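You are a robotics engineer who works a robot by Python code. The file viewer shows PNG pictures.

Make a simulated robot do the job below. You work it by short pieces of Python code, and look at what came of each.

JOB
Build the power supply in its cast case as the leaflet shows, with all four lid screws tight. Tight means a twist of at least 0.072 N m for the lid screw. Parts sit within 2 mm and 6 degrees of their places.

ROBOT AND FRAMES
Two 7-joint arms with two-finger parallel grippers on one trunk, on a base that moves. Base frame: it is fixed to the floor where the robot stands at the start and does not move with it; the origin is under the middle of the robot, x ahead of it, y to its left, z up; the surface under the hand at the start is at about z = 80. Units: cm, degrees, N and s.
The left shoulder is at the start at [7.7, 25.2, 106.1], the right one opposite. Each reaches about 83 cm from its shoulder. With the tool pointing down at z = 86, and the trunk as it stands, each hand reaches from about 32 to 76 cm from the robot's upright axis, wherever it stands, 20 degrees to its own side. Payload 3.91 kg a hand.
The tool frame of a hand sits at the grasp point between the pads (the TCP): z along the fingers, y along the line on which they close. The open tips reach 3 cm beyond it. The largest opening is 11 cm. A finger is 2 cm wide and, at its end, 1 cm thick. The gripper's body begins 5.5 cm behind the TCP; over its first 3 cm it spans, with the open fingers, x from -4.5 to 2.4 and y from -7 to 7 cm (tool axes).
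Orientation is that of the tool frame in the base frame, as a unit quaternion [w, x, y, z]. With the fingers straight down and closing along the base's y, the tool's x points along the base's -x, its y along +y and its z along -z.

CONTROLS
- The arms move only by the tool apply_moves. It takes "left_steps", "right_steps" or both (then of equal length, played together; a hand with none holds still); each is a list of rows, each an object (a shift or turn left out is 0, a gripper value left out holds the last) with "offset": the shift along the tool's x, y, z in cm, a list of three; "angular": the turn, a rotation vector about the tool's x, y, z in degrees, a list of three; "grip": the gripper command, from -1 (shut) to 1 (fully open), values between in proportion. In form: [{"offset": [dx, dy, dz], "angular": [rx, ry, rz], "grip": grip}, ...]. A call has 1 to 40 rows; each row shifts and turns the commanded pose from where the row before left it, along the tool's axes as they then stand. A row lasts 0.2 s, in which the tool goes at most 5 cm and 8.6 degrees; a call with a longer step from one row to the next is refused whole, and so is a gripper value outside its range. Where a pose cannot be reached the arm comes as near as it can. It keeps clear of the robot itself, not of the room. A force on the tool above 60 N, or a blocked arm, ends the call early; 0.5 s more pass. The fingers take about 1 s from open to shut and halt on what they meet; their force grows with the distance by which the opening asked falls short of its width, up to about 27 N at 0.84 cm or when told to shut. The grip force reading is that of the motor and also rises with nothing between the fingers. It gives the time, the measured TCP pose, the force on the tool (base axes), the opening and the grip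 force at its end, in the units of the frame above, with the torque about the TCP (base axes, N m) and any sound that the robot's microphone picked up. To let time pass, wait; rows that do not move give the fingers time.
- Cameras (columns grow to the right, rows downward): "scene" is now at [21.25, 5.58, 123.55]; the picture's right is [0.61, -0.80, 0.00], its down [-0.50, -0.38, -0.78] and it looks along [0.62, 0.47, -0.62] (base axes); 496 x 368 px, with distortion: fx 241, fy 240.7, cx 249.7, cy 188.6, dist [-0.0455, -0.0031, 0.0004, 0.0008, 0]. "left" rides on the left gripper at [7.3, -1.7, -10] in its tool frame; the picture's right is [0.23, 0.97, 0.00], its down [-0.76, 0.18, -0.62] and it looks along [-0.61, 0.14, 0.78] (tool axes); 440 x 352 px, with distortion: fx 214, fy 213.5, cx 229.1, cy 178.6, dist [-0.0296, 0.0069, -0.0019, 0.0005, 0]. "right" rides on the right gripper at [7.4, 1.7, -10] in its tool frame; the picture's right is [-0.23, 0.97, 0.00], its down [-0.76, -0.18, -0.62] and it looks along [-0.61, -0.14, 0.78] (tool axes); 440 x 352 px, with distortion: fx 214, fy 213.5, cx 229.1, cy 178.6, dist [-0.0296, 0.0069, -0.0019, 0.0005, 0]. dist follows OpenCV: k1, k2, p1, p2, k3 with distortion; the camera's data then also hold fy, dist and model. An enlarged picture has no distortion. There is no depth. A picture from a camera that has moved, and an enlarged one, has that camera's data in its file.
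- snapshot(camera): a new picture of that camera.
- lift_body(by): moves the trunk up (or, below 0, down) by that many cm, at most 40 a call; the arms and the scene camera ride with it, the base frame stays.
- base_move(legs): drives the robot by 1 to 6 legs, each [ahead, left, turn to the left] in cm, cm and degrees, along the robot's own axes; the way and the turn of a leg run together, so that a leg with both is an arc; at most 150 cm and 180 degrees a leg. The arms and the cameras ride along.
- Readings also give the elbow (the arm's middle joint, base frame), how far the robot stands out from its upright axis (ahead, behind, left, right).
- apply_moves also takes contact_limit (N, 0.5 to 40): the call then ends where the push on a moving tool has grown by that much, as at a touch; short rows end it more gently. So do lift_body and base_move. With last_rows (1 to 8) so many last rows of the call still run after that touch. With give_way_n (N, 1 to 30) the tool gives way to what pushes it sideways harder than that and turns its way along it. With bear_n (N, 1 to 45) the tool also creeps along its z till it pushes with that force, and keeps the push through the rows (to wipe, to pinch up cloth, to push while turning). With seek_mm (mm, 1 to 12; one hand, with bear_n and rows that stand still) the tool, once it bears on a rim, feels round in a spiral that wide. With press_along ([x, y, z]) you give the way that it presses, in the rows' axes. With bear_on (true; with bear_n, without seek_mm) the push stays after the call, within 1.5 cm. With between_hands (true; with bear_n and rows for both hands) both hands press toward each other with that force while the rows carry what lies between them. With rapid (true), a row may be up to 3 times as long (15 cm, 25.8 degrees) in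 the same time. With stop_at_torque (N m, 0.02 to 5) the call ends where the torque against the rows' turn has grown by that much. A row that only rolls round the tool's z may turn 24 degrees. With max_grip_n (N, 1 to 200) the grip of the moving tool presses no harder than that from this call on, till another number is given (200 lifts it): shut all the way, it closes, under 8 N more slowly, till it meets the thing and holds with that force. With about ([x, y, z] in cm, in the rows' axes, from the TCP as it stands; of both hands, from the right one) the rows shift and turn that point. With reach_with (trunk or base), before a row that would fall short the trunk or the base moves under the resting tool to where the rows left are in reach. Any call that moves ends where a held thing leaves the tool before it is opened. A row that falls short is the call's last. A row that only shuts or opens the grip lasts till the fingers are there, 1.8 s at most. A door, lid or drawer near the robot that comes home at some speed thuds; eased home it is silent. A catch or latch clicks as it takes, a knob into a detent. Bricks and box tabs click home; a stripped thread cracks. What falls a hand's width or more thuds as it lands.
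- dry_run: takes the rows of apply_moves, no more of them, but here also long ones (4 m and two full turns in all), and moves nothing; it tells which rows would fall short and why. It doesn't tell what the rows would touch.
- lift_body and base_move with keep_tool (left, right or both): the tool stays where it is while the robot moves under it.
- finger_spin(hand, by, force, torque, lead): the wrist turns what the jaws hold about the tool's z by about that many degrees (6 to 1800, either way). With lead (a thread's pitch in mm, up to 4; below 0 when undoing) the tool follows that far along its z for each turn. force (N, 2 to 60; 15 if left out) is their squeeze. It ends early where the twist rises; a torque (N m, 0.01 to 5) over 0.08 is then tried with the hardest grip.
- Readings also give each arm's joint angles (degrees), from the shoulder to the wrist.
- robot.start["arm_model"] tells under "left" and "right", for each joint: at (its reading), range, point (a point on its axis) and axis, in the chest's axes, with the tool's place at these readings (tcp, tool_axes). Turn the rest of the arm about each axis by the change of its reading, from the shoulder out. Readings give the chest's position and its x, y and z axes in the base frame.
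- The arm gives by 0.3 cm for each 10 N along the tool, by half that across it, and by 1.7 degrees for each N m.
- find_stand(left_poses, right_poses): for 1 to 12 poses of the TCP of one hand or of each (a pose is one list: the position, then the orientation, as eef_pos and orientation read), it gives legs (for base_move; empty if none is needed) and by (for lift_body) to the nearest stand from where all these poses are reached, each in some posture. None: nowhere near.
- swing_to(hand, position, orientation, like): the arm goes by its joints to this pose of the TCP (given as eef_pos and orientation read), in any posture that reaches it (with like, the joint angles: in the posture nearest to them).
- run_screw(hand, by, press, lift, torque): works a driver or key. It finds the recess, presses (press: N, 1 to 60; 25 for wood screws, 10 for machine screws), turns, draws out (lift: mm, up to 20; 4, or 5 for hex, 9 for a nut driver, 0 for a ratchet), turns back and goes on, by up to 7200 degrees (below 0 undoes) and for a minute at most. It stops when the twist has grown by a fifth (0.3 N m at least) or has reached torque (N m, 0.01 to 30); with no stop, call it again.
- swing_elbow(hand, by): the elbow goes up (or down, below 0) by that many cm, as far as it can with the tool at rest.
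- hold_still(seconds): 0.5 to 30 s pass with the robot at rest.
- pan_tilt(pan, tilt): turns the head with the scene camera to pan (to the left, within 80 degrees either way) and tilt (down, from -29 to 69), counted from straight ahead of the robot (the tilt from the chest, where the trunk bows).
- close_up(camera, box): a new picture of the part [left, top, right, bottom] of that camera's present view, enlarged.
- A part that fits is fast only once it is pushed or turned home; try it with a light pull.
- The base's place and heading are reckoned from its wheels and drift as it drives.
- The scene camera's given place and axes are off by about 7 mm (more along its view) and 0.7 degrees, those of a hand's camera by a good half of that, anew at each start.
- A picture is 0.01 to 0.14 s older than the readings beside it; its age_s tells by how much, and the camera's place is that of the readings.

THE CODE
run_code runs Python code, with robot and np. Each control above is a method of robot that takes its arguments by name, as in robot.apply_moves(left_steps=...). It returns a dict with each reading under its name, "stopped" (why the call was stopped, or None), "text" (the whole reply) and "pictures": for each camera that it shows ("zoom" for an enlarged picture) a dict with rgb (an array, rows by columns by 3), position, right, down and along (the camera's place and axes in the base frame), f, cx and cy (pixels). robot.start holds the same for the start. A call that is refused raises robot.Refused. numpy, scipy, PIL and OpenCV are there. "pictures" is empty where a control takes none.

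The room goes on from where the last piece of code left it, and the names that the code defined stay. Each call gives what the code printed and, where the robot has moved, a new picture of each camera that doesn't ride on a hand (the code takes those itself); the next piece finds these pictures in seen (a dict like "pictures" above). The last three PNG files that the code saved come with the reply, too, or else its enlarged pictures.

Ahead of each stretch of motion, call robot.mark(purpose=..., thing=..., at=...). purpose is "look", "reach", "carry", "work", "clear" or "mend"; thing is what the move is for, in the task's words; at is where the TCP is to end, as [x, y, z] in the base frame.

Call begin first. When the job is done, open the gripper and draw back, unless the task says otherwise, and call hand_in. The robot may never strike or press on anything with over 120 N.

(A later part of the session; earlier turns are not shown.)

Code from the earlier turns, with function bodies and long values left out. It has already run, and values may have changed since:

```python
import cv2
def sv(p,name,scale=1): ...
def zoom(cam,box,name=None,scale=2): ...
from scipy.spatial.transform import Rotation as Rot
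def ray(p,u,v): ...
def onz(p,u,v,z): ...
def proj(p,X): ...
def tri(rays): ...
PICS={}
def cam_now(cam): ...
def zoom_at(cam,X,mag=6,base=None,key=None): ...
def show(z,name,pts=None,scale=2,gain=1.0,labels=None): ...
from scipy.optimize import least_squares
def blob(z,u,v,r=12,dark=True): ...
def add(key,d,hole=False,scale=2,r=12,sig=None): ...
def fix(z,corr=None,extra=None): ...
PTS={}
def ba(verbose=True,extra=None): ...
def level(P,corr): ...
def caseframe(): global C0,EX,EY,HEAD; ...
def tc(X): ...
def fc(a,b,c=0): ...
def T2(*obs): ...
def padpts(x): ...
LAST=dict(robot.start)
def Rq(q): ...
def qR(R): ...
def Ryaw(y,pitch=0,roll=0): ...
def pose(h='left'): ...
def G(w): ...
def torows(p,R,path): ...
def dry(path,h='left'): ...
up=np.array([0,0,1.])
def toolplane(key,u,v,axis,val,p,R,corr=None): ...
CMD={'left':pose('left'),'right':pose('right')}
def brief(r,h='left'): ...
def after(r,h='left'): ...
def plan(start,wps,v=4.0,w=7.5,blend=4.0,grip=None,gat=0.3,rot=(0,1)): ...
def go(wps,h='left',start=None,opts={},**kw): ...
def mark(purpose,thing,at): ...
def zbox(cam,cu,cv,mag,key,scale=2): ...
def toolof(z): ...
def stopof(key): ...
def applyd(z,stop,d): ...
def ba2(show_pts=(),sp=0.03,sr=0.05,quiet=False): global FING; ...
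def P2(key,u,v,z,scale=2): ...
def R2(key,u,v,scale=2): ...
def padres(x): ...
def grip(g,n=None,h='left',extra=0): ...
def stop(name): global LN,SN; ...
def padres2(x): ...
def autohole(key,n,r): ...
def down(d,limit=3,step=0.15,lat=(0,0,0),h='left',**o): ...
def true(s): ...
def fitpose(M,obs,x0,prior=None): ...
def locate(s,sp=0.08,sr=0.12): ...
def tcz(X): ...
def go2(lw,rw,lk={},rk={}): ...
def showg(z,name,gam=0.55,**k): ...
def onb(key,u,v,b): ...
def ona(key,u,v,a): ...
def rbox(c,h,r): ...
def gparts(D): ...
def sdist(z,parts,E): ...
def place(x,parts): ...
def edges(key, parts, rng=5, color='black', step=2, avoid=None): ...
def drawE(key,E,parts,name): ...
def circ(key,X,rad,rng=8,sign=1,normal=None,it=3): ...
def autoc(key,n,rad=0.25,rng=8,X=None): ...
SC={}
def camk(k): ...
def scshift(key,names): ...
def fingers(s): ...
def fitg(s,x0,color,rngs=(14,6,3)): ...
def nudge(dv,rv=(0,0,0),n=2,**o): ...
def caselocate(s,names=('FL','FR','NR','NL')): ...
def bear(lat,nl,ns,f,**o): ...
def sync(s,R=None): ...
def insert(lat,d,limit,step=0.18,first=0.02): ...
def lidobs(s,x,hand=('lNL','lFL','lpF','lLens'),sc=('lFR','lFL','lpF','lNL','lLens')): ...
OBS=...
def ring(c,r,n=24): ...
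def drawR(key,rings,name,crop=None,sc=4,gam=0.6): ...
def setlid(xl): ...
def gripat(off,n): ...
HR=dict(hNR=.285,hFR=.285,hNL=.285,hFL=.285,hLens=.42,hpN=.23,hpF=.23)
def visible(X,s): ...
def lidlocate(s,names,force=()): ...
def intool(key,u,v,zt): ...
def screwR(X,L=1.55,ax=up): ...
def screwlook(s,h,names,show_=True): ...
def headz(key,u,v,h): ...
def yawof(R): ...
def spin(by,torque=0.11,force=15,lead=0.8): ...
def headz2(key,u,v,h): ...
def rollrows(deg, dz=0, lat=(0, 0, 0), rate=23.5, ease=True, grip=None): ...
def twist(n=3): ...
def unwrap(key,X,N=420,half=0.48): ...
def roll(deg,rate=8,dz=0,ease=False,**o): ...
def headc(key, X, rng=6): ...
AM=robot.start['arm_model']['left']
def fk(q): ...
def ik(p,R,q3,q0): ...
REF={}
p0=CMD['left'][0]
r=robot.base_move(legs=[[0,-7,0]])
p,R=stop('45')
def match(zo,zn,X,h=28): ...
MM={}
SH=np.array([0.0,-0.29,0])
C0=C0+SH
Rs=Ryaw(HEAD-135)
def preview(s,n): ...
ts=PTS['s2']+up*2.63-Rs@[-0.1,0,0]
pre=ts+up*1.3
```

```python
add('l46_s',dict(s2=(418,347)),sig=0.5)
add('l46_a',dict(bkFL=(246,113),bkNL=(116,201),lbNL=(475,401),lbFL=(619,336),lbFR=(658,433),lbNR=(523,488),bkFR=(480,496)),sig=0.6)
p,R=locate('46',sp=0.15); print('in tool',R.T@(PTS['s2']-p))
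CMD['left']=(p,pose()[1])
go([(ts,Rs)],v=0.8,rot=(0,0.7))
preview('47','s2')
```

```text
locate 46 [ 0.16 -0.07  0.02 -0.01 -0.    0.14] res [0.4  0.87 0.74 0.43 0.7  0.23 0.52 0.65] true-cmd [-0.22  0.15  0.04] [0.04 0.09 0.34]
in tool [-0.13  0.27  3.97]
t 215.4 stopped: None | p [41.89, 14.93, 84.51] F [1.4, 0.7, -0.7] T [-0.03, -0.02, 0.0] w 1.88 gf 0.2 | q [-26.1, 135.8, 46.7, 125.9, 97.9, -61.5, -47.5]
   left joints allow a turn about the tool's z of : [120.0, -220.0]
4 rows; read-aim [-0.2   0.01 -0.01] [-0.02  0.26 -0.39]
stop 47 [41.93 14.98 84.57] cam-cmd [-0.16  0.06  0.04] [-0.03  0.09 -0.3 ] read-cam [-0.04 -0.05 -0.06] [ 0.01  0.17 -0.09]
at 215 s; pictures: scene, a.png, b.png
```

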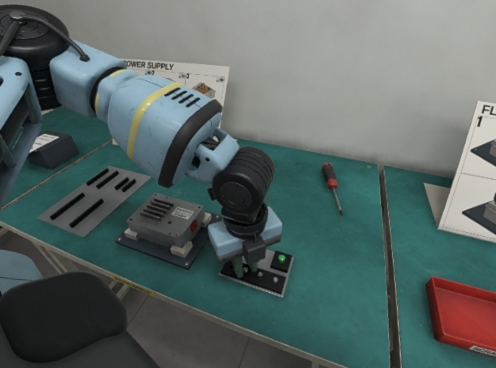

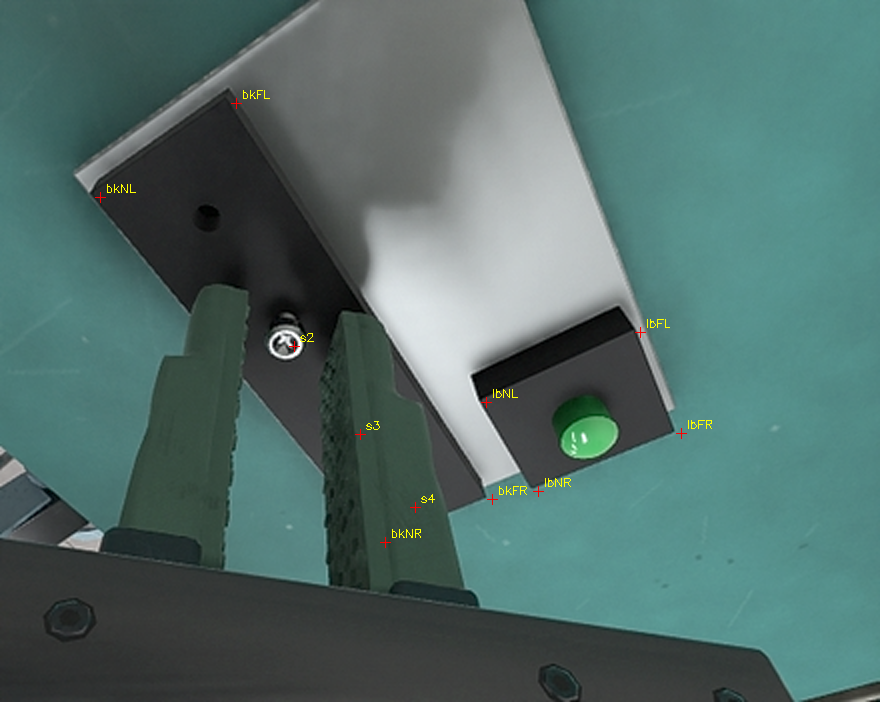

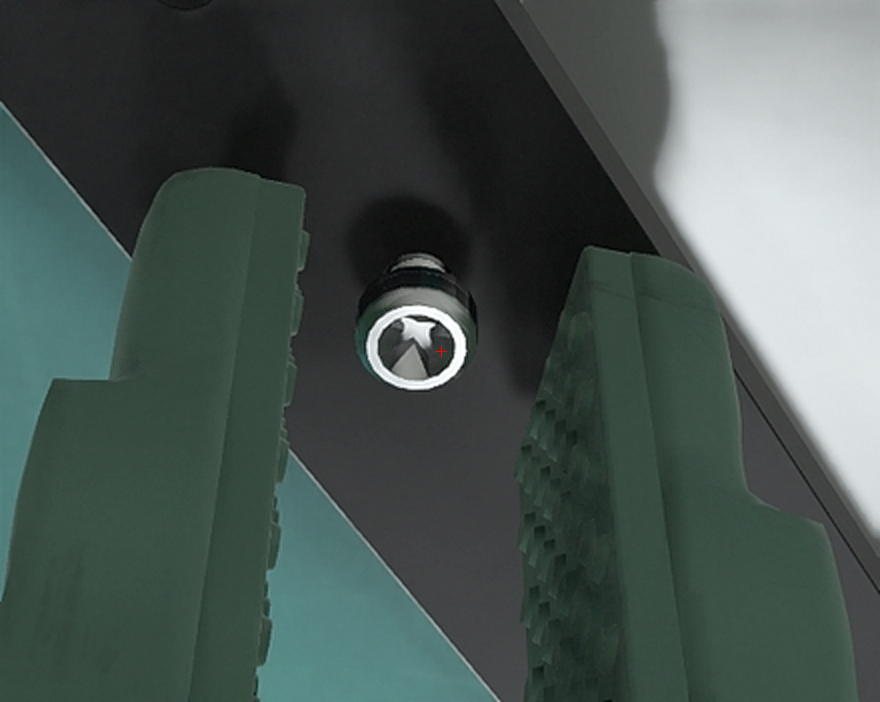

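```python
add('l47_s',dict(s2=(416.5,347.5)),sig=0.5)
add('l47_a',dict(bkFL=(227,99),bkNL=(90,194),lbNL=(479,401),lbFL=(632,331),lbFR=(674,433),lbNR=(531,489),bkFR=(485,498)),sig=0.6)
p,R=locate('47',sp=0.15); sin_=R.T@(PTS['s2']-p); print('in tool',sin_)
def pickcarry(sin_,h,s,names):
    off=sin_-[-0.1,0,2.63]
    if np.abs(off).max()>0.07: gripat(off,200); zt=2.63
    else: grip(-1,200); zt=sin_[2]
    assert 0.6<LAST['left_width']<1.0
    p0=CMD['left'][0]; above=PTS[h]+up*(2.65+1.58+1.0)-Rs@[-0.1,0,0]
    mark('carry','lid screw',above-up*1.8)
    go([(p0+up*8.2,None),(above+up*1.6,None),(above,Rs)],blend=2.2,v=3.8)
    p,R=stop(s)
    z=zoom_at('left',PTS[h]+up*1.2,5,fix(LN),'l%s_s'%s); z2=zoom_at('scene',PTS[h]+up*1.2,9,fix(SN),'s%s_s'%s)
    p,R=lidlocate(s,(h,)+names,force=(h,))
    showg(camk('l%s_s'%s),'a.png',0.75,pts=[PTS[h],p+R@[-0.1,0,zt]]); showg(fix(z2),'b.png',0.75,pts=[PTS[h],p+R@[-0.1,0,zt]])
    return zt
def lidlocate(s,names,force=()):
    for n in names:
        if n in force or visible(PTS[n],s): zoom_at('left',PTS[n],5,fix(LN),'l%s_%s'%(s,n)); autoc('l%s_%s'%(s,n),n,HR[n],rng=13)
    return locate(s,sp=0.15,sr=np.array([.12,.12,.4]))
CMD['left']=(p,pose()[1])
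zt=pickcarry(sin_,'hFL','48',('hFR','hNL','hLens','hpF'))
```

```text
locate 47 [ 0.16 -0.1  -0.02 -0.02 -0.03  0.1 ] res [0.62 1.15 0.72 0.25 0.69 0.73 0.88 0.63] true-cmd [-0.   -0.04  0.02] [-0.05  0.06 -0.2 ]
in tool [-0.06 -0.01  2.65]
t 216.0 stopped: None | p [41.89, 14.93, 84.53] F [1.3, -0.2, 0.8] T [0.01, 0.02, 0.01] w 0.8 gf 26.6 | q [-26.1, 135.8, 46.7, 125.9, 97.9, -61.5, -47.5]
   left_mean force : [-0.04, 0.14, -0.11]
   right_mean force : [-0.09, -0.54, 0.3]
   left joints allow a turn about the tool's z of : [120.0, -220.0]
t 218.8 stopped: None | p [42.92, 42.54, 90.71] F [0.9, -0.8, 0.9] T [0.01, -0.02, -0.01] w 0.8 gf 26.5 | q [-4.4, 96.3, 38.4, 107.3, 95.1, -89.6, -97.0]
   left joints allow a turn about the tool's z of : [70.0, -270.0]
12 rows; read-aim [ 0.03 -0.2  -0.12] [ 0.08 -0.35 -0.03]
stop 48 [42.95 42.73 90.6 ] cam-cmd [ 0.05 -0.01 -0.23] [ 0.14 -0.5   0.12] read-cam [-0.03 -0.19  0.11] [-0.06  0.15 -0.15]
l48_hFL hFL uv 210.2 161.2 r 0.283 e 0.000 ok
l48_hFR hFR uv 210.8 165.3 r 0.281 e 0.003 ok
l48_hNL hNL uv 209.9 161.5 r 0.282 e 0.001 ok
locate 48 [ 0.09 -0.28  0.04 -0.05  0.02  0.21] res [0.34 0.28 0.38] true-cmd [ 0.14 -0.29 -0.19] [ 0.09 -0.48  0.33]
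at 219 s; pictures: scene, a.png, b.png
```

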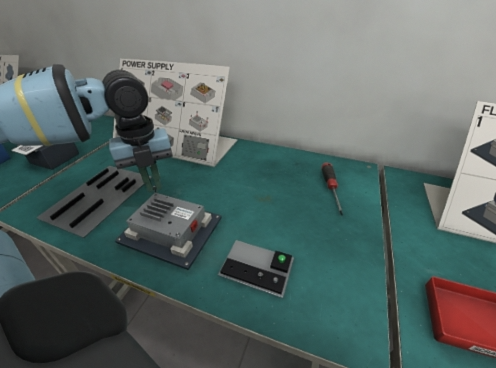

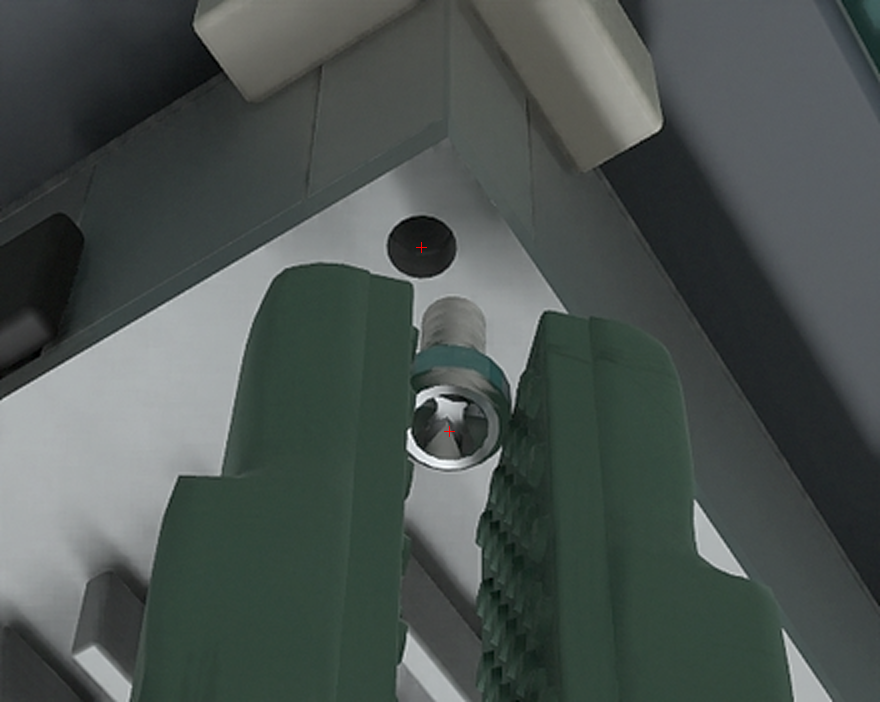

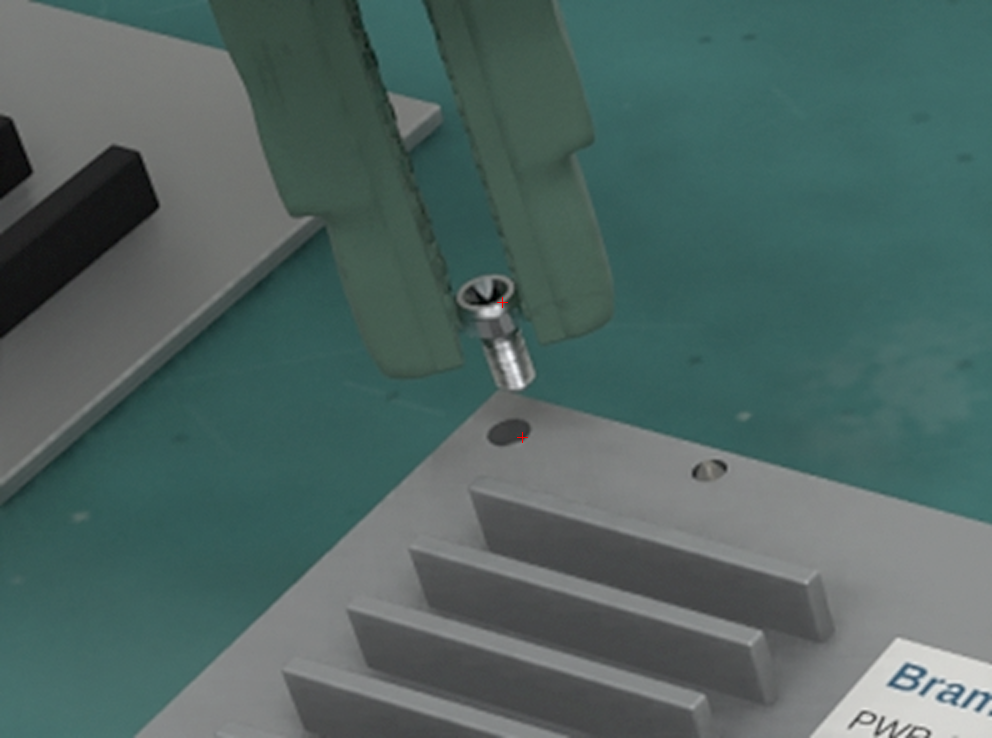

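```python
def stereo(s,h,uvl,uvs):
    SC.pop(s,None); X,r_,e=circ('s%s_s'%s,PTS[h],.285,7); SC[s]=X-PTS[h]; print('scene shift',SC[s],r_,e)
    p,R=true(s); X,e=T2(('l%s_s'%s,*uvl),('s%s_s'%s,*uvs)); si=R.T@(X-p); print('in tool',si,e,'tip-hole',tc(X+R[:,2]*1.58)-tc(PTS[h])); return si
def tipoff(s,h,si): p,R=true(s); d=p+R@(si+[0,0,1.58])-PTS[h]; print('tip-hole',tc(d+C0)); return d
si=stereo('48','hFL',(452,427),(486,291))
d=tipoff('48','hFL',si); CMD['left']=true('48')
rv=np.degrees(Rot.from_matrix(Rs@CMD['left'][1].T).as_rotvec())*[.8,.8,0]
nudge(-d+up*0.2-np.cross(np.radians(rv),-up*4.2),rv=rv,n=3)
stop('49'); p,R=lidlocate('49',('hFR','hNL','hLens','hpF')); d=tipoff('49','hFL',si)
showg(zoom_at('left',PTS['hFL']+up*1.2,5,fix(LN),'l49_s'),'a.png',0.75)
```

```text
scene shift [-0.04  0.23  0.  ] 0.2781063172502445 0.0037335159177662725
in tool [-0.03  0.    2.6 ] [0. 0.] tip-hole [ 0.14 -0.27  0.86]
tip-hole [ 0.14 -0.27  0.86]
t 219.7 stopped: None | p [42.73, 42.95, 90.2] F [0.9, -1.3, 0.7] T [-0.01, -0.01, 0.03] w 0.8 gf 27.3 | q [-4.6, 95.8, 38.1, 106.9, 95.0, -89.5, -97.7]
   left joints allow a turn about the tool's z of : [70.0, -270.0]
stop 49 [42.71 43.07 90.16] cam-cmd [-0.14  0.39  0.19] [-0.23 -0.03 -0.27] read-cam [ 0.02 -0.12  0.04] [ 0.01  0.01 -0.09]
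l49_hFR hFR uv 209.7 167.5 r 0.282 e 0.003 ok
l49_hNL hNL uv 206.7 163.4 r 0.284 e 0.002 ok
locate 49 [ 0.12 -0.31 -0.02 -0.01 -0.    0.2 ] res [0.05 0.11] true-cmd [-0.02  0.08  0.16] [-0.23 -0.03 -0.07]
tip-hole [0.   0.06 0.36]
at 220 s; pictures: scene, a.png
```

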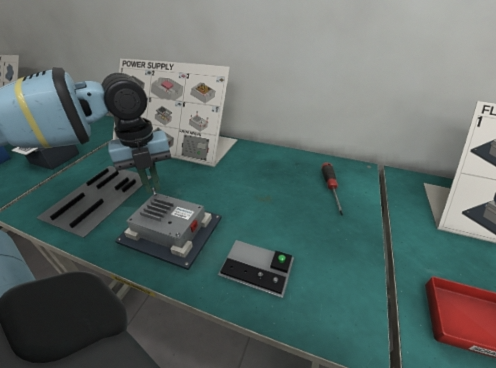

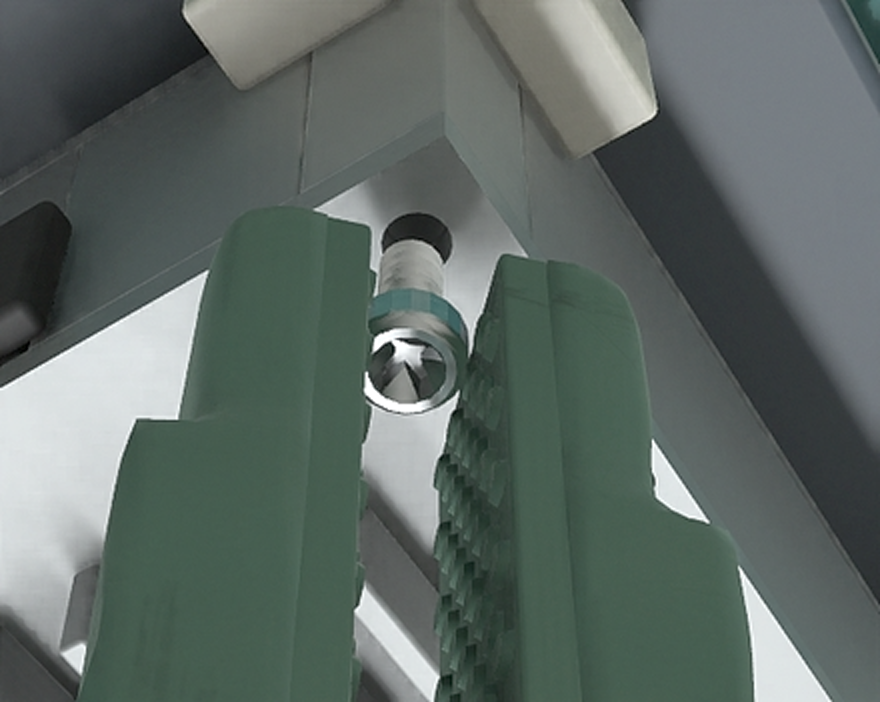

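```python
CMD['left']=true('49')
insert(-0.04*EY,1.6,4,step=0.16,first=0.1)
p,R=screwlook('50','hFL',('hFR','hNL','hLens','hpF')); d=tipoff('50','hFL',si)
```

```text
t 221.9 stopped: stopped in row 9 (left hand): the force on the tool changed by as much as was asked; the commanded pose now lies on the row's line, as far along as the tool got | p [42.81, 43.0, 89.01] F [0.8, -0.8, 1.7] T [0.0, -0.03, 0.0] w 0.8 gf 27.2 | q [-5.5, 95.8, 37.2, 107.1, 94.4, -87.7, -97.6]
   left joints allow a turn about the tool's z of : [70.0, -270.0]
   stopped in row 9 (left hand) : the force on the tool changed by as much as was asked; the commanded pose now lies on the row's line, as far along as the tool got
stop 50 [42.79 42.89 88.94] cam-cmd [-0.05  0.18 -0.07] [-0.13  0.03 -0.23] read-cam [0.02 0.11 0.07] [ 0.05 -0.08 -0.06]
l50_hFR hFR uv 211.6 168.0 r 0.280 e 0.003 ok
l50_hNL hNL uv 212.4 164.6 r 0.282 e 0.002 ok
locate 50 [ 0.07 -0.2   0.04 -0.    0.01  0.21] res [0.02 0.07] true-cmd [ 0.02 -0.02 -0.03] [-0.13  0.04 -0.01]
axis point(2.65) - hole [0.03 0.02 0.73]
tip-hole [ 0.01 -0.01 -0.79]
at 222 s; pictures: scene, a.png, b.png
```

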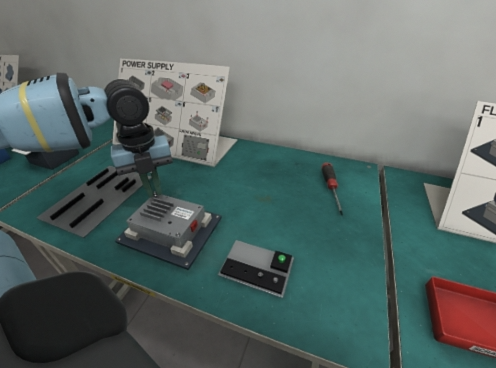

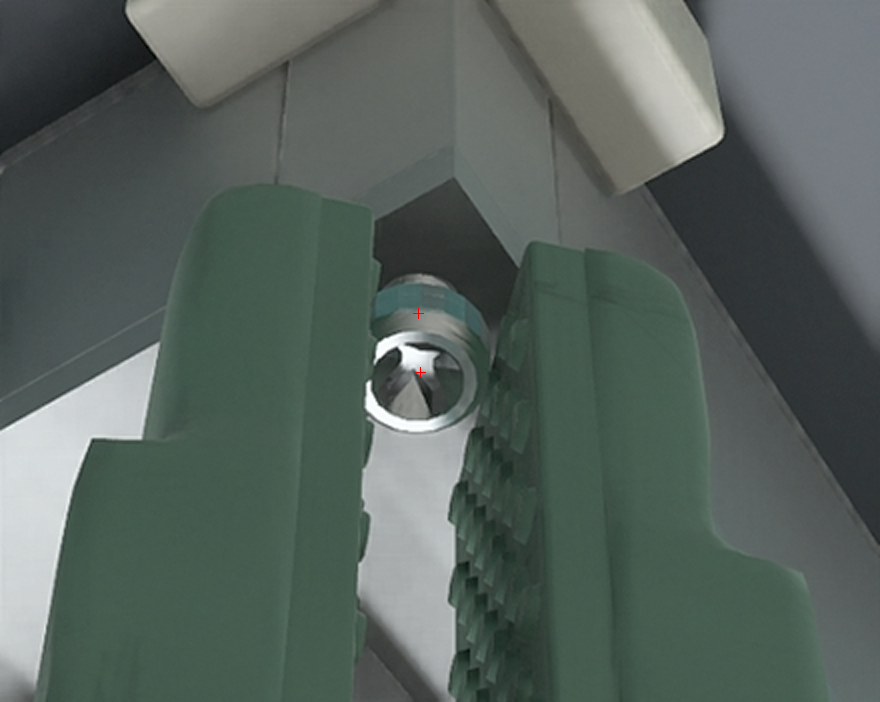

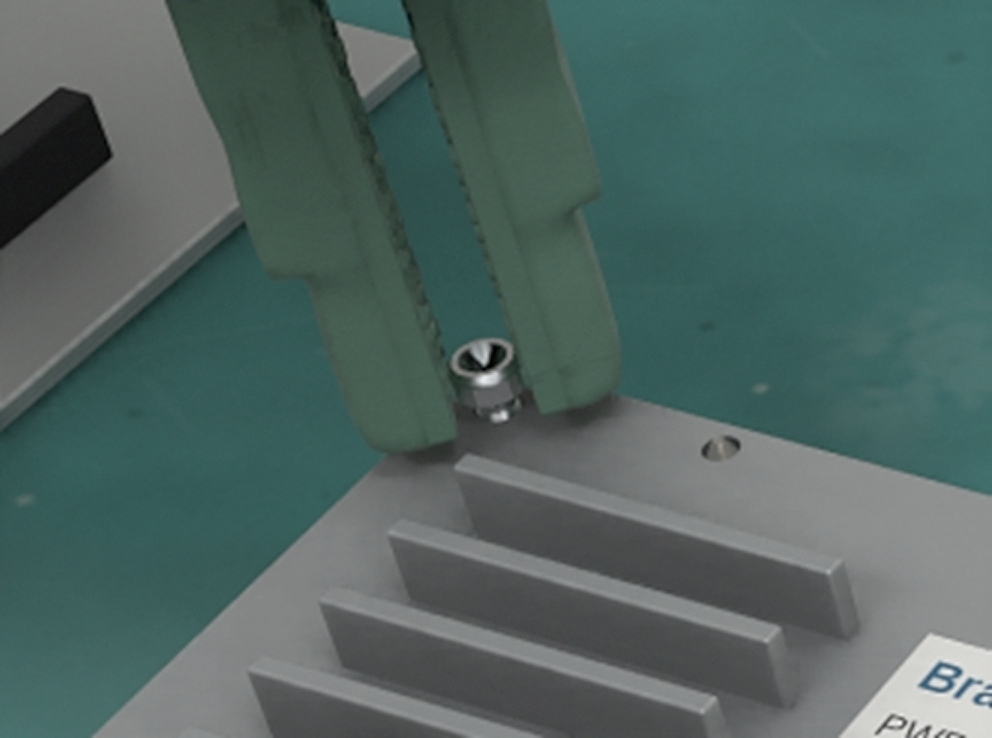

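```python
NS=[100]; ALLH=['hFL','hFR','hNL','hLens','hpF','hpN']; FILLED={'hNR'}
def axisoff(h):
    NS[0]+=1; s=str(NS[0]); stop(s); names=[n for n in ALLH if n not in FILLED and n!=h and n[1]!='p']
    for n in names:
        if visible(PTS[n],s): zoom_at('left',PTS[n],5,fix(LN),'l%s_%s'%(s,n)); autoc('l%s_%s'%(s,n),n,HR[n],rng=13)
    for n in FILLED-{h}:
        X=PTS[n]+up*0.39; PTS[n+'top']=X
        if visible(X,s):
            k='l%s_%s'%(s,n); zoom_at('left',X,5,fix(LN),k); u,v=proj(camk(k),headc(k,X,9))[0]; OBS[(k,n+'top')]=(u,v,1.5); print(k,'head %.1f %.1f'%(u,v))
    p,R=locate(s,sp=np.array([.2,.2,.09]),sr=np.array([.12,.12,.6]))
    zoom_at('left',p+R@[-0.1,0,2.8],6,camk([k for k in PICS if k.startswith('l'+s+'_')][0]) and fix(LN),'l%s_s'%s); zoom_at('scene',PTS[h]+up*0.7,10,fix(SN),'s%s_s'%s)
    d=p+R@[-0.1,0,2.98]-PTS[h]; print('>> tips-hole',tc(d+C0),'tilt',np.degrees(R[:2,2]),'yaw %.0f'%(yawof(R)-HEAD)); CMD['left']=(p,R); return s,d
def run(rows,**o):
    d=robot.dry_run(left_steps=rows)
    if 'every row is in reach' not in d['text']: raise RuntimeError(d['text'])
    r=robot.apply_moves(left_steps=rows,**o); after(r); return r
def fwd(deg,off=None):
    pre=[]
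    if off is not None:
        p,R=CMD['left']; o=R.T@off
        if np.abs(o).max()>0.05: pre=[dict(offset=[float(v) for v in o])]; CMD['left']=(p+off,R)
        pre+=[dict(grip=-1)]
    rows,end=rollrows(deg,dz=0.08*deg/360); r=run(pre+rows); CMD['left']=end; return r
def back(deg,dz=0):
    rows,end=rollrows(-deg,dz=dz); r=run([dict(grip=G(1.35))]+rows); CMD['left']=end; return r
def q7(): return LAST['left_joint angles'][6]
def view(s,h): showg(camk('l%s_s'%s),'a.png',0.75,pts=[PTS[h]+up*t for t in(0,.39,.79)]); showg(fix(PICS['s%s_s'%s]),'b.png',0.75)
mark('work','lid screw',PTS['hFL']+up*3.05)
TURN=q7()+160; fwd(TURN)
back(155-q7())
s,d=axisoff('hFL'); view(s,'hFL')
```

```text
t 223.1 stopped: None | p [42.81, 43.02, 89.0] F [1.3, -2.2, -1.8] T [-0.03, -0.06, 0.02] w 0.8 gf 26.7 | q [-4.2, 96.1, 35.6, 107.1, 94.6, -87.6, -160.2]
   left joints allow a turn about the tool's z of : [10.0, -330.0]
t 227.1 stopped: None | p [42.77, 43.0, 89.06] F [-0.1, 0.5, -1.1] T [-0.03, 0.04, 0.03] w 1.38 gf 0.0 | q [-2.2, 96.3, 33.5, 107.3, 94.7, -87.4, 155.3]
   left joints allow a turn about the tool's z of : [320.0, -10.0]
stop 101 [42.72 42.98 89.05] cam-cmd [-0.12  0.27  0.05] [ 0.23 -0.01 -0.18] read-cam [0.05 0.02 0.01] [-0.02  0.14 -0.03]
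l101_hNL hNL uv 197.0 185.8 r 0.283 e 0.000 ok
l101_hLens hLens uv 186.4 197.4 r 0.421 e 0.000 ok
locate 101 [ 0.06 -0.42 -0.01 -0.01 -0.01  0.17] res [0.04 0.03] true-cmd [-0.06 -0.15  0.04] [ 0.22 -0.02 -0.01]
>> tips-hole [-0.13  0.02  0.46] tilt [0.14 0.01] yaw 118
at 227 s; pictures: scene, a.png, b.png
```

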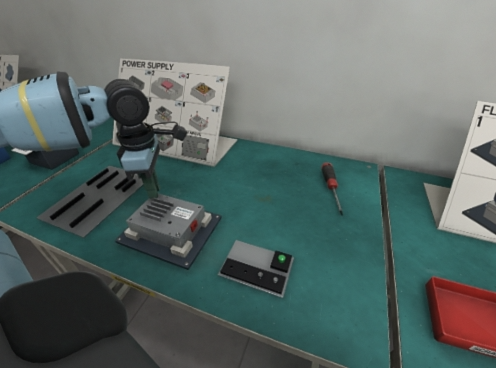

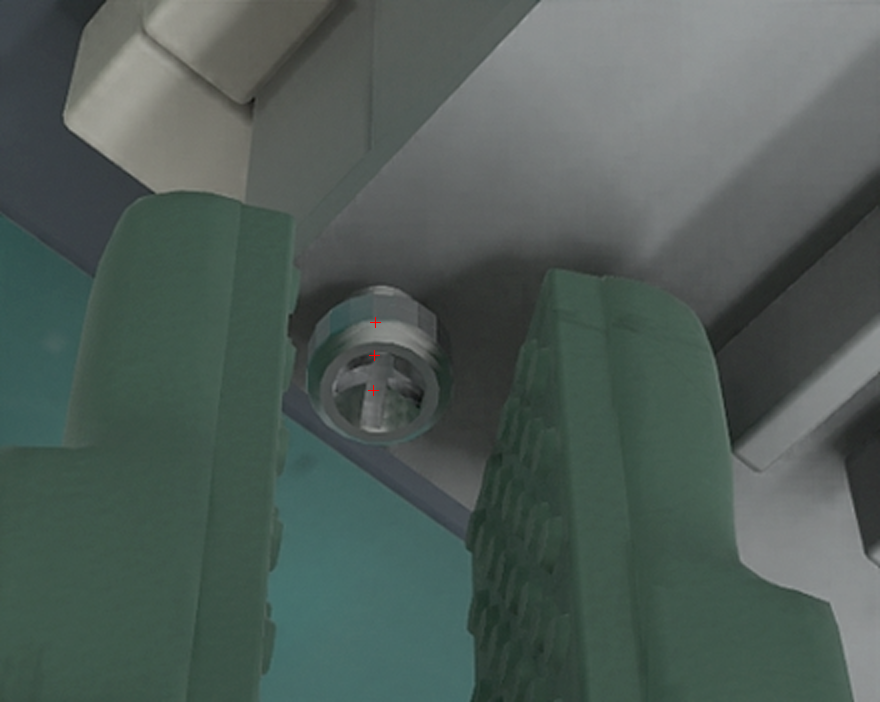

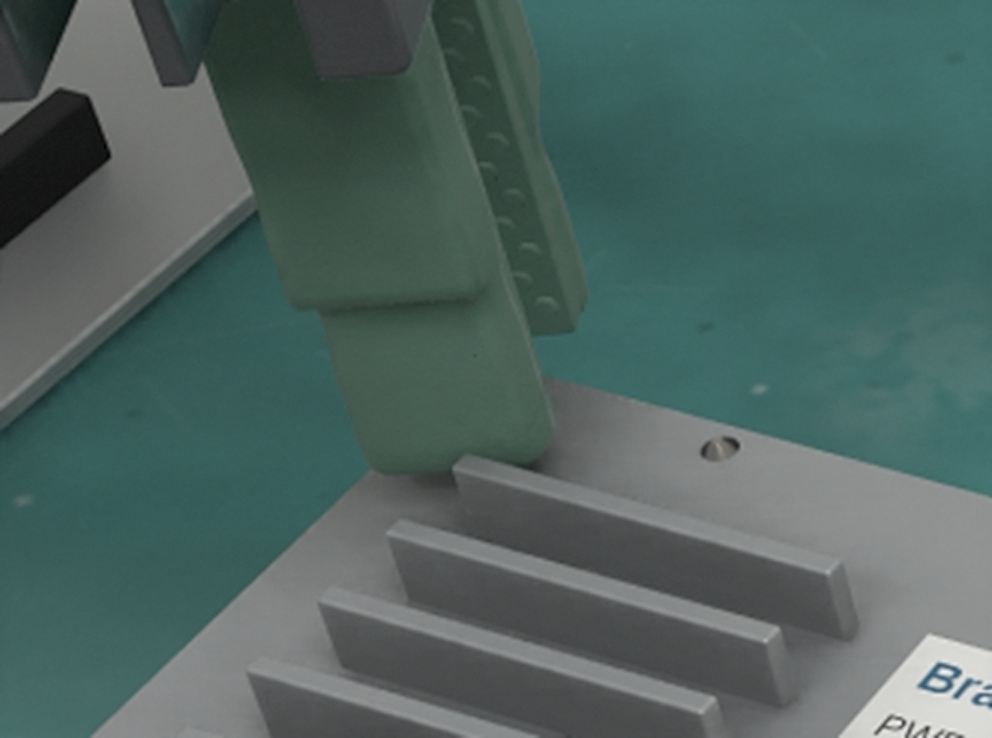

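```python
def stroke(h,d,last=False,deg=None):
    global TURN
    tgt=max(0.14,0.34-0.08*TURN/360); off=-d*[0.7,0.7,0]+up*0.8*(tgt-d[2])
    a=deg or q7()+160; fwd(a,off); TURN+=a; print('TURN',TURN)
    assert LAST['left_width']>0.6
for i in range(2):
    stroke('hFL',d); back(158-q7()); s,d=axisoff('hFL')
view(s,'hFL')
```

```text
t 231.1 stopped: None | p [42.72, 43.05, 88.99] F [-0.9, 0.0, 3.5] T [0.03, -0.02, 0.02] w 0.8 gf 27.0 | q [-3.6, 96.5, 34.7, 107.0, 94.6, -87.3, -160.1]
   left joints allow a turn about the tool's z of : [10.0, -330.0]
TURN 377.70000000000005
t 234.9 stopped: None | p [42.72, 42.91, 88.78] F [-0.3, 0.3, 0.6] T [0.03, -0.01, 0.02] w 1.39 gf 0.2 | q [-1.4, 96.8, 31.8, 107.0, 94.9, -86.5, 157.9]
   left joints allow a turn about the tool's z of : [330.0, -10.0]
stop 102 [42.74 42.92 88.82] cam-cmd [-0.13  0.34 -0.04] [-0.12  0.15 -0.12] read-cam [-0.02 -0.01 -0.04] [ 0.04  0.14 -0.27]
l102_hNL hNL uv 206.0 183.5 r 0.285 e 0.003 ok
l102_hLens hLens uv 198.5 187.8 r 0.423 e 0.000 ok
locate 102 [ 0.05 -0.31 -0.08 -0.02 -0.03 -0.34] res [0.2  0.11] true-cmd [-0.08  0.03 -0.11] [-0.14  0.12 -0.47]
>> tips-hole [-0.11  0.05  0.17] tilt [ 0.03 -0.13] yaw 120
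t 238.8 stopped: None | p [42.7, 42.85, 88.76] F [0.0, 0.6, 2.0] T [-0.01, 0.02, -0.02] w 0.79 gf 27.2 | q [-5.2, 96.3, 36.1, 107.0, 94.3, -87.1, -159.9]
   left joints allow a turn about the tool's z of : [10.0, -330.0]
TURN 695.6
t 242.9 stopped: None | p [42.76, 43.01, 88.62] F [-0.2, 0.6, -0.1] T [0.06, 0.0, 0.0] w 1.42 gf 0.0 | q [-1.4, 97.2, 31.4, 106.7, 95.1, -86.1, 158.1]
   left joints allow a turn about the tool's z of : [330.0, -10.0]
stop 103 [42.79 42.94 88.84] cam-cmd [-0.09  0.35  0.09] [ 0.2  -0.01  0.53] read-cam [-0.03  0.07 -0.22] [ 0.04 -0.   -0.09]
l103_hNL hNL uv 205.6 187.4 r 0.285 e 0.002 ok
l103_hLens hLens uv 199.3 196.5 r 0.423 e 0.000 ok
locate 103 [ 0.13 -0.3  -0.09 -0.01 -0.03  0.07] res [0.16 0.06] true-cmd [0.04 0.05 0.01] [ 0.19 -0.04  0.6 ]
>> tips-hole [0.02 0.06 0.18] tilt [0.07 0.06] yaw 121
at 243 s; pictures: scene, a.png, b.png
```

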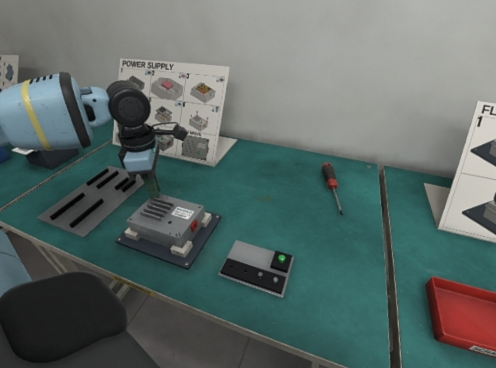

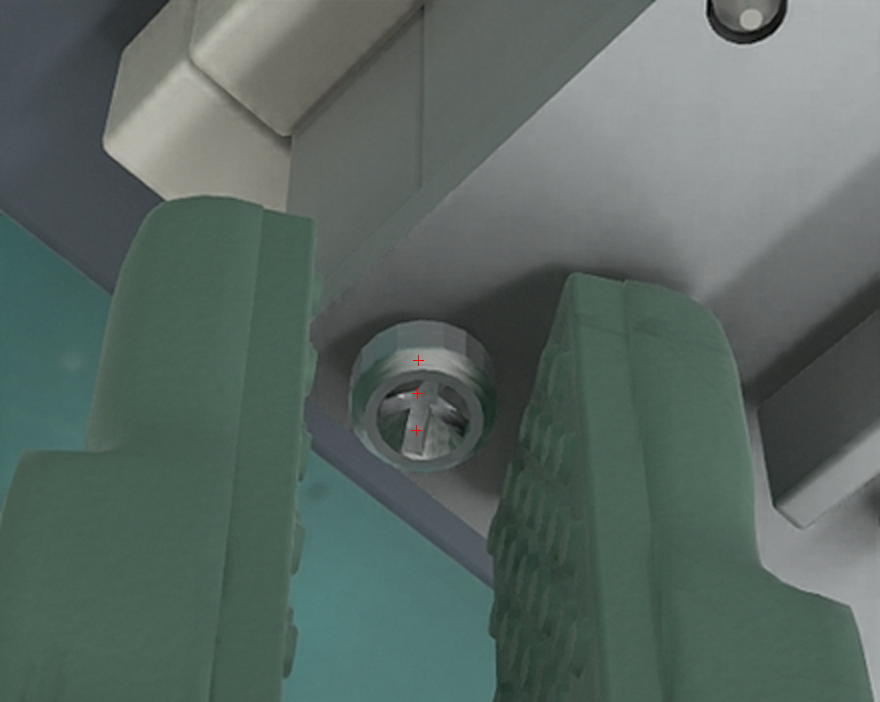

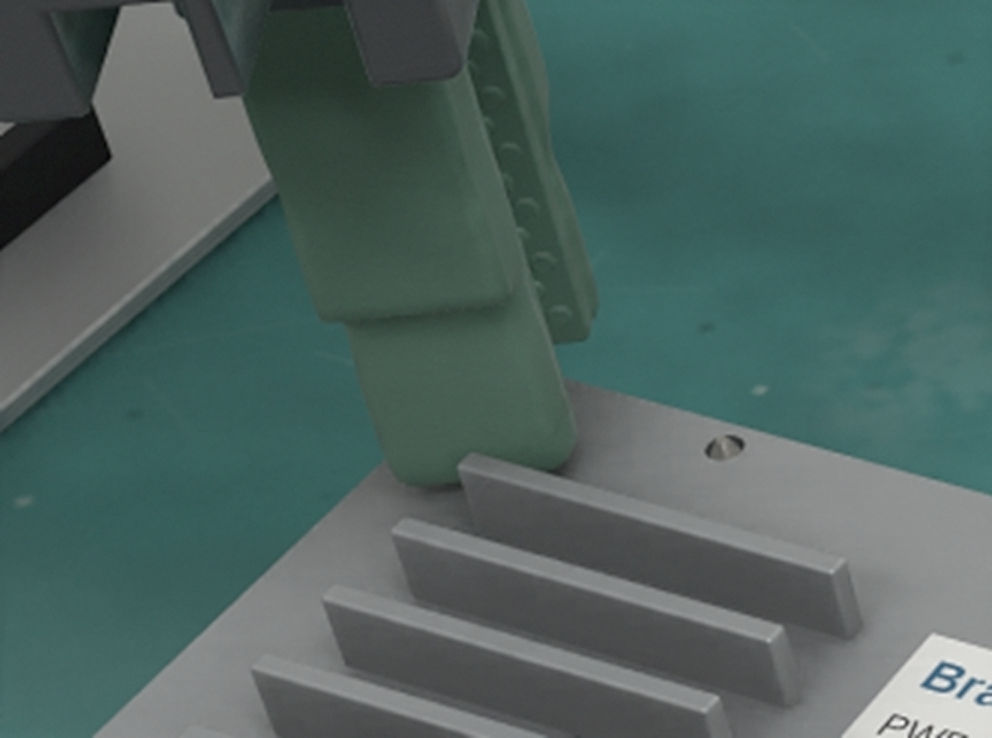

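```python
def headh(s,h,guess):
    k='l%s_s'%s; X=headc(k,PTS[h]+up*guess,8); u,v=proj(camk(k),X)[0]; r=headz2(k,(u+.5)*2-.5,(v+.5)*2-.5,h); print('>> head height %.2f side %.2f'%r); return r[0],X
headh('101','hFL',0.8); headh('102','hFL',0.75); headh('103','hFL',0.68)
for i in range(3):
    stroke('hFL',d); back(158-q7(),dz=-0.06); s,d=axisoff('hFL'); headh(s,'hFL',0.83-0.08*TURN/360)
view(s,'hFL')
```

```text
>> head height 0.80 side 0.04
>> head height 0.74 side 0.02
>> head height 0.68 side 0.05
t 247.2 stopped: None | p [42.81, 42.97, 88.74] F [-3.1, -2.1, 2.3] T [-0.03, 0.06, -0.04] w 0.8 gf 27.2 | q [-4.2, 96.9, 34.5, 106.8, 94.7, -86.6, -160.6]
   left joints allow a turn about the tool's z of : [10.0, -330.0]
TURN 1013.7
t 251.0 stopped: None | p [42.95, 42.93, 88.66] F [-0.1, 0.4, -0.2] T [-0.01, -0.01, 0.0] w 1.4 gf 0.1 | q [-2.6, 96.9, 32.8, 106.9, 94.7, -86.2, 158.7]
   left joints allow a turn about the tool's z of : [330.0, -10.0]
stop 104 [42.92 42.89 88.6 ] cam-cmd [ 0.    0.24 -0.15] [-0.04  0.02 -0.08] read-cam [0.03 0.04 0.06] [ 0.08  0.01 -0.21]
l104_hNL hNL uv 207.2 176.8 r 0.283 e 0.003 ok
l104_hLens hLens uv 197.4 175.8 r 0.422 e 0.000 ok
locate 104 [-0.03 -0.31 -0.03 -0.03 -0.03 -0.82] res [0.2  0.14] true-cmd [-0.03 -0.07 -0.18] [-0.07 -0.01 -0.9 ]
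>> tips-hole [-0.03 -0.   -0.01] tilt [ 0.07 -0.01] yaw 121
>> head height 0.60 side 0.05
t 254.9 stopped: None | p [42.92, 42.93, 88.69] F [0.2, -0.7, 2.5] T [-0.02, 0.0, 0.0] w 0.81 gf 26.7 | q [-3.2, 96.8, 33.5, 107.0, 94.6, -86.4, -160.2]
   left joints allow a turn about the tool's z of : [10.0, -330.0]
TURN 1332.4
t 258.5 stopped: None | p [42.96, 42.93, 88.67] F [0.4, 0.6, -0.1] T [0.0, -0.01, -0.01] w 1.41 gf 0.1 | q [-1.6, 97.1, 31.6, 106.9, 94.9, -85.9, 158.2]
   left joints allow a turn about the tool's z of : [330.0, -10.0]
stop 105 [43.01 42.93 88.58] cam-cmd [ 0.1   0.35 -0.09] [-0.06 -0.04  0.79] read-cam [-0.05 -0.    0.09] [ 0.03  0.01 -0.05]
l105_hNL hNL uv 201.3 175.5 r 0.282 e 0.003 ok
l105_hLens hLens uv 194.1 178.9 r 0.421 e 0.000 ok
locate 105 [-0.09 -0.3   0.02 -0.02 -0.   -0.11] res [0.04 0.05] true-cmd [ 0.01  0.05 -0.07] [-0.08 -0.04  0.68]
>> tips-hole [0.02 0.04 0.03] tilt [ 0.11 -0.09] yaw 121
>> head height 0.52 side 0.04
t 262.5 stopped: None | p [42.94, 42.93, 88.63] F [-0.1, 0.0, -1.0] T [0.01, 0.0, 0.02] w 0.8 gf 27.4 | q [-4.8, 96.8, 35.1, 106.8, 94.6, -86.6, -160.1]
   left joints allow a turn about the tool's z of : [10.0, -330.0]
TURN 1650.6000000000001
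t 266.7 stopped: None | p [42.91, 42.98, 88.65] F [0.5, -0.1, -0.6] T [0.02, 0.02, 0.0] w 1.39 gf 0.0 | q [-3.9, 96.8, 34.2, 106.7, 94.8, -86.6, 157.9]
   left joints allow a turn about the tool's z of : [330.0, -10.0]
stop 106 [42.88 43.12 88.61] cam-cmd [-0.03  0.52 -0.07] [0.01 0.26 0.03] read-cam [ 0.03 -0.14  0.04] [ 0.06  0.1  -0.13]
l106_hNL hNL uv 194.1 183.9 r 0.284 e 0.003 ok
l106_hLens hLens uv 182.3 191.2 r 0.422 e 0.001 ok
locate 106 [-0.   -0.49 -0.03 -0.02 -0.02 -0.13] res [0.13 0.08] true-cmd [-0.04  0.03 -0.1 ] [-0.01  0.25 -0.09]
>> tips-hole [-0.03  0.05  0.01] tilt [-0.13 -0.1 ] yaw 121
>> head height 0.47 side 0.04
at 267 s; pictures: scene, a.png, b.png
```

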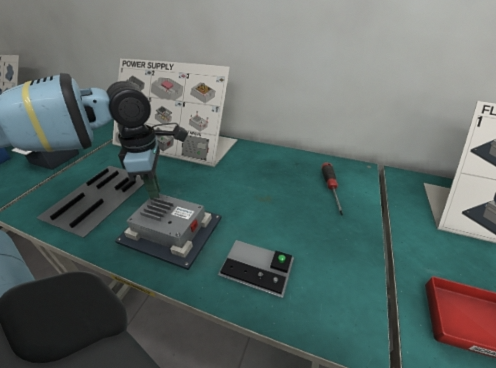

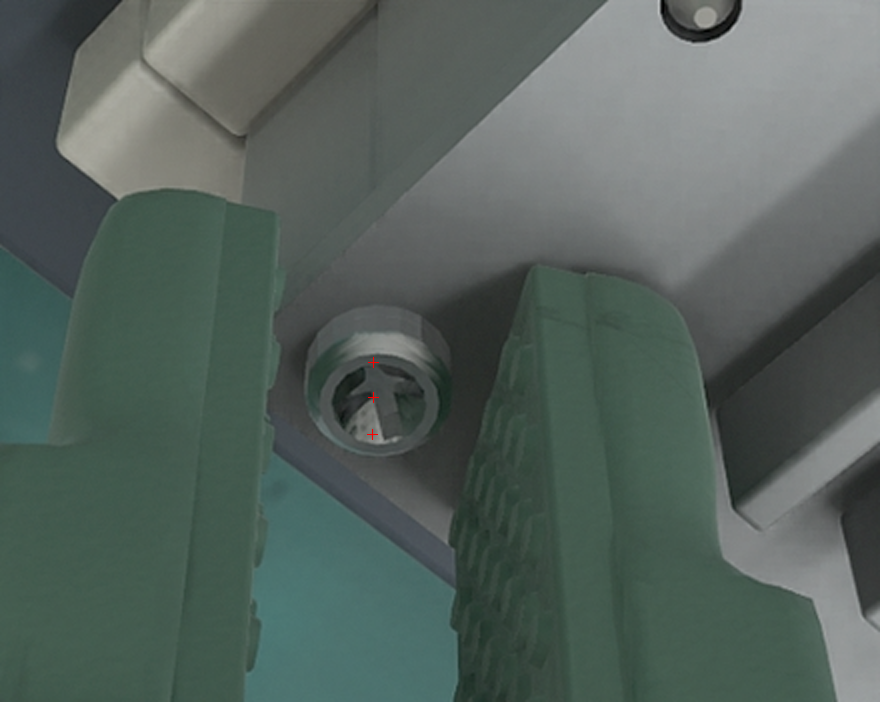

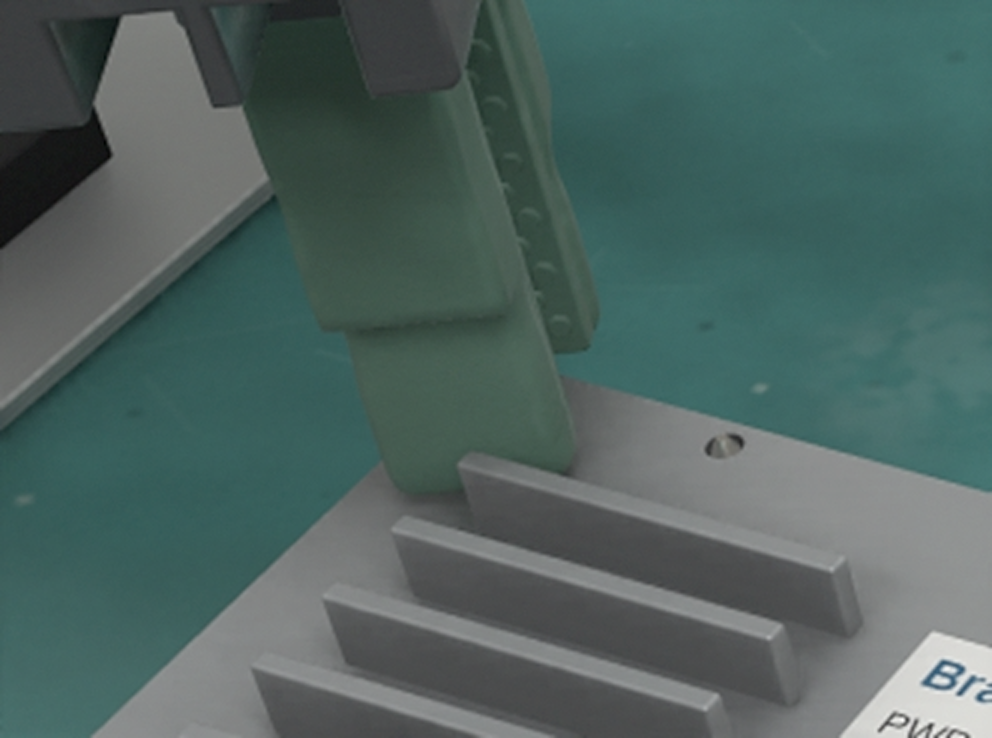

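```python
def laststroke(h,d,room=25,rate=16):
    global TURN
    p,R=CMD['left']; off=-d*[0.7,0.7,0]+up*0.8*(0.14-d[2]); o=R.T@off
    pre=[dict(offset=[float(v) for v in o])] if np.abs(o).max()>0.05 else []
    if pre: CMD['left']=(p+off,R)
    run(pre+[dict(grip=-1)]); a=q7()
    r=roll(q7()+168-room,rate=rate,dz=0.03,ease=True,stop_at_torque=0.052); TURN+=a-q7(); print('TURN',TURN); return r
r=laststroke('hFL',d)
s,d=axisoff('hFL'); view(s,'hFL')
```

```text
t 267.4 stopped: None | p [42.84, 42.91, 88.71] F [-0.6, -0.1, -0.6] T [0.0, 0.02, 0.03] w 0.74 gf 26.7 | q [-3.9, 97.0, 34.2, 106.7, 94.9, -86.5, 158.0]
   left joints allow a turn about the tool's z of : [330.0, -10.0]
t 270.3 stopped: stopped in row 13 (left hand): the torque grew by the amount asked; the commanded pose is now the measured one | p [42.8, 42.95, 88.71] F [-0.5, -0.3, 1.0] T [0.04, 0.03, -0.03] w 0.73 gf 27.0 | q [-3.2, 97.3, 33.3, 106.8, 94.9, -86.7, 1.0]
   left joints allow a turn about the tool's z of : [170.0, -170.0]
   stopped in row 13 (left hand) : the torque grew by the amount asked; the commanded pose is now the measured one
turned 157.1
TURN 1807.6000000000001
stop 107 [42.76 42.9  88.75] cam-cmd [-0.15  0.29  0.08] [0.3  0.62 0.09] read-cam [ 0.04  0.05 -0.04] [ 0.15 -0.   -0.09]
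l107_hFR hFR uv 228.6 173.2 r 0.286 e 0.003 ok
l107_hNL hNL uv 243.2 126.4 r 0.286 e 0.000 ok
l107_hLens hLens uv 232.1 173.1 r 0.425 e 0.000 ok
locate 107 [ 0.02 -0.24 -0.1   0.04 -0.02  0.32] res [0.95 0.46 1.32] true-cmd [-0.13  0.06 -0.01] [0.34 0.61 0.41]
>> tips-hole [-0.   -0.01  0.07] tilt [-0.61  0.34] yaw -36
at 270 s; pictures: scene, a.png, b.png
```

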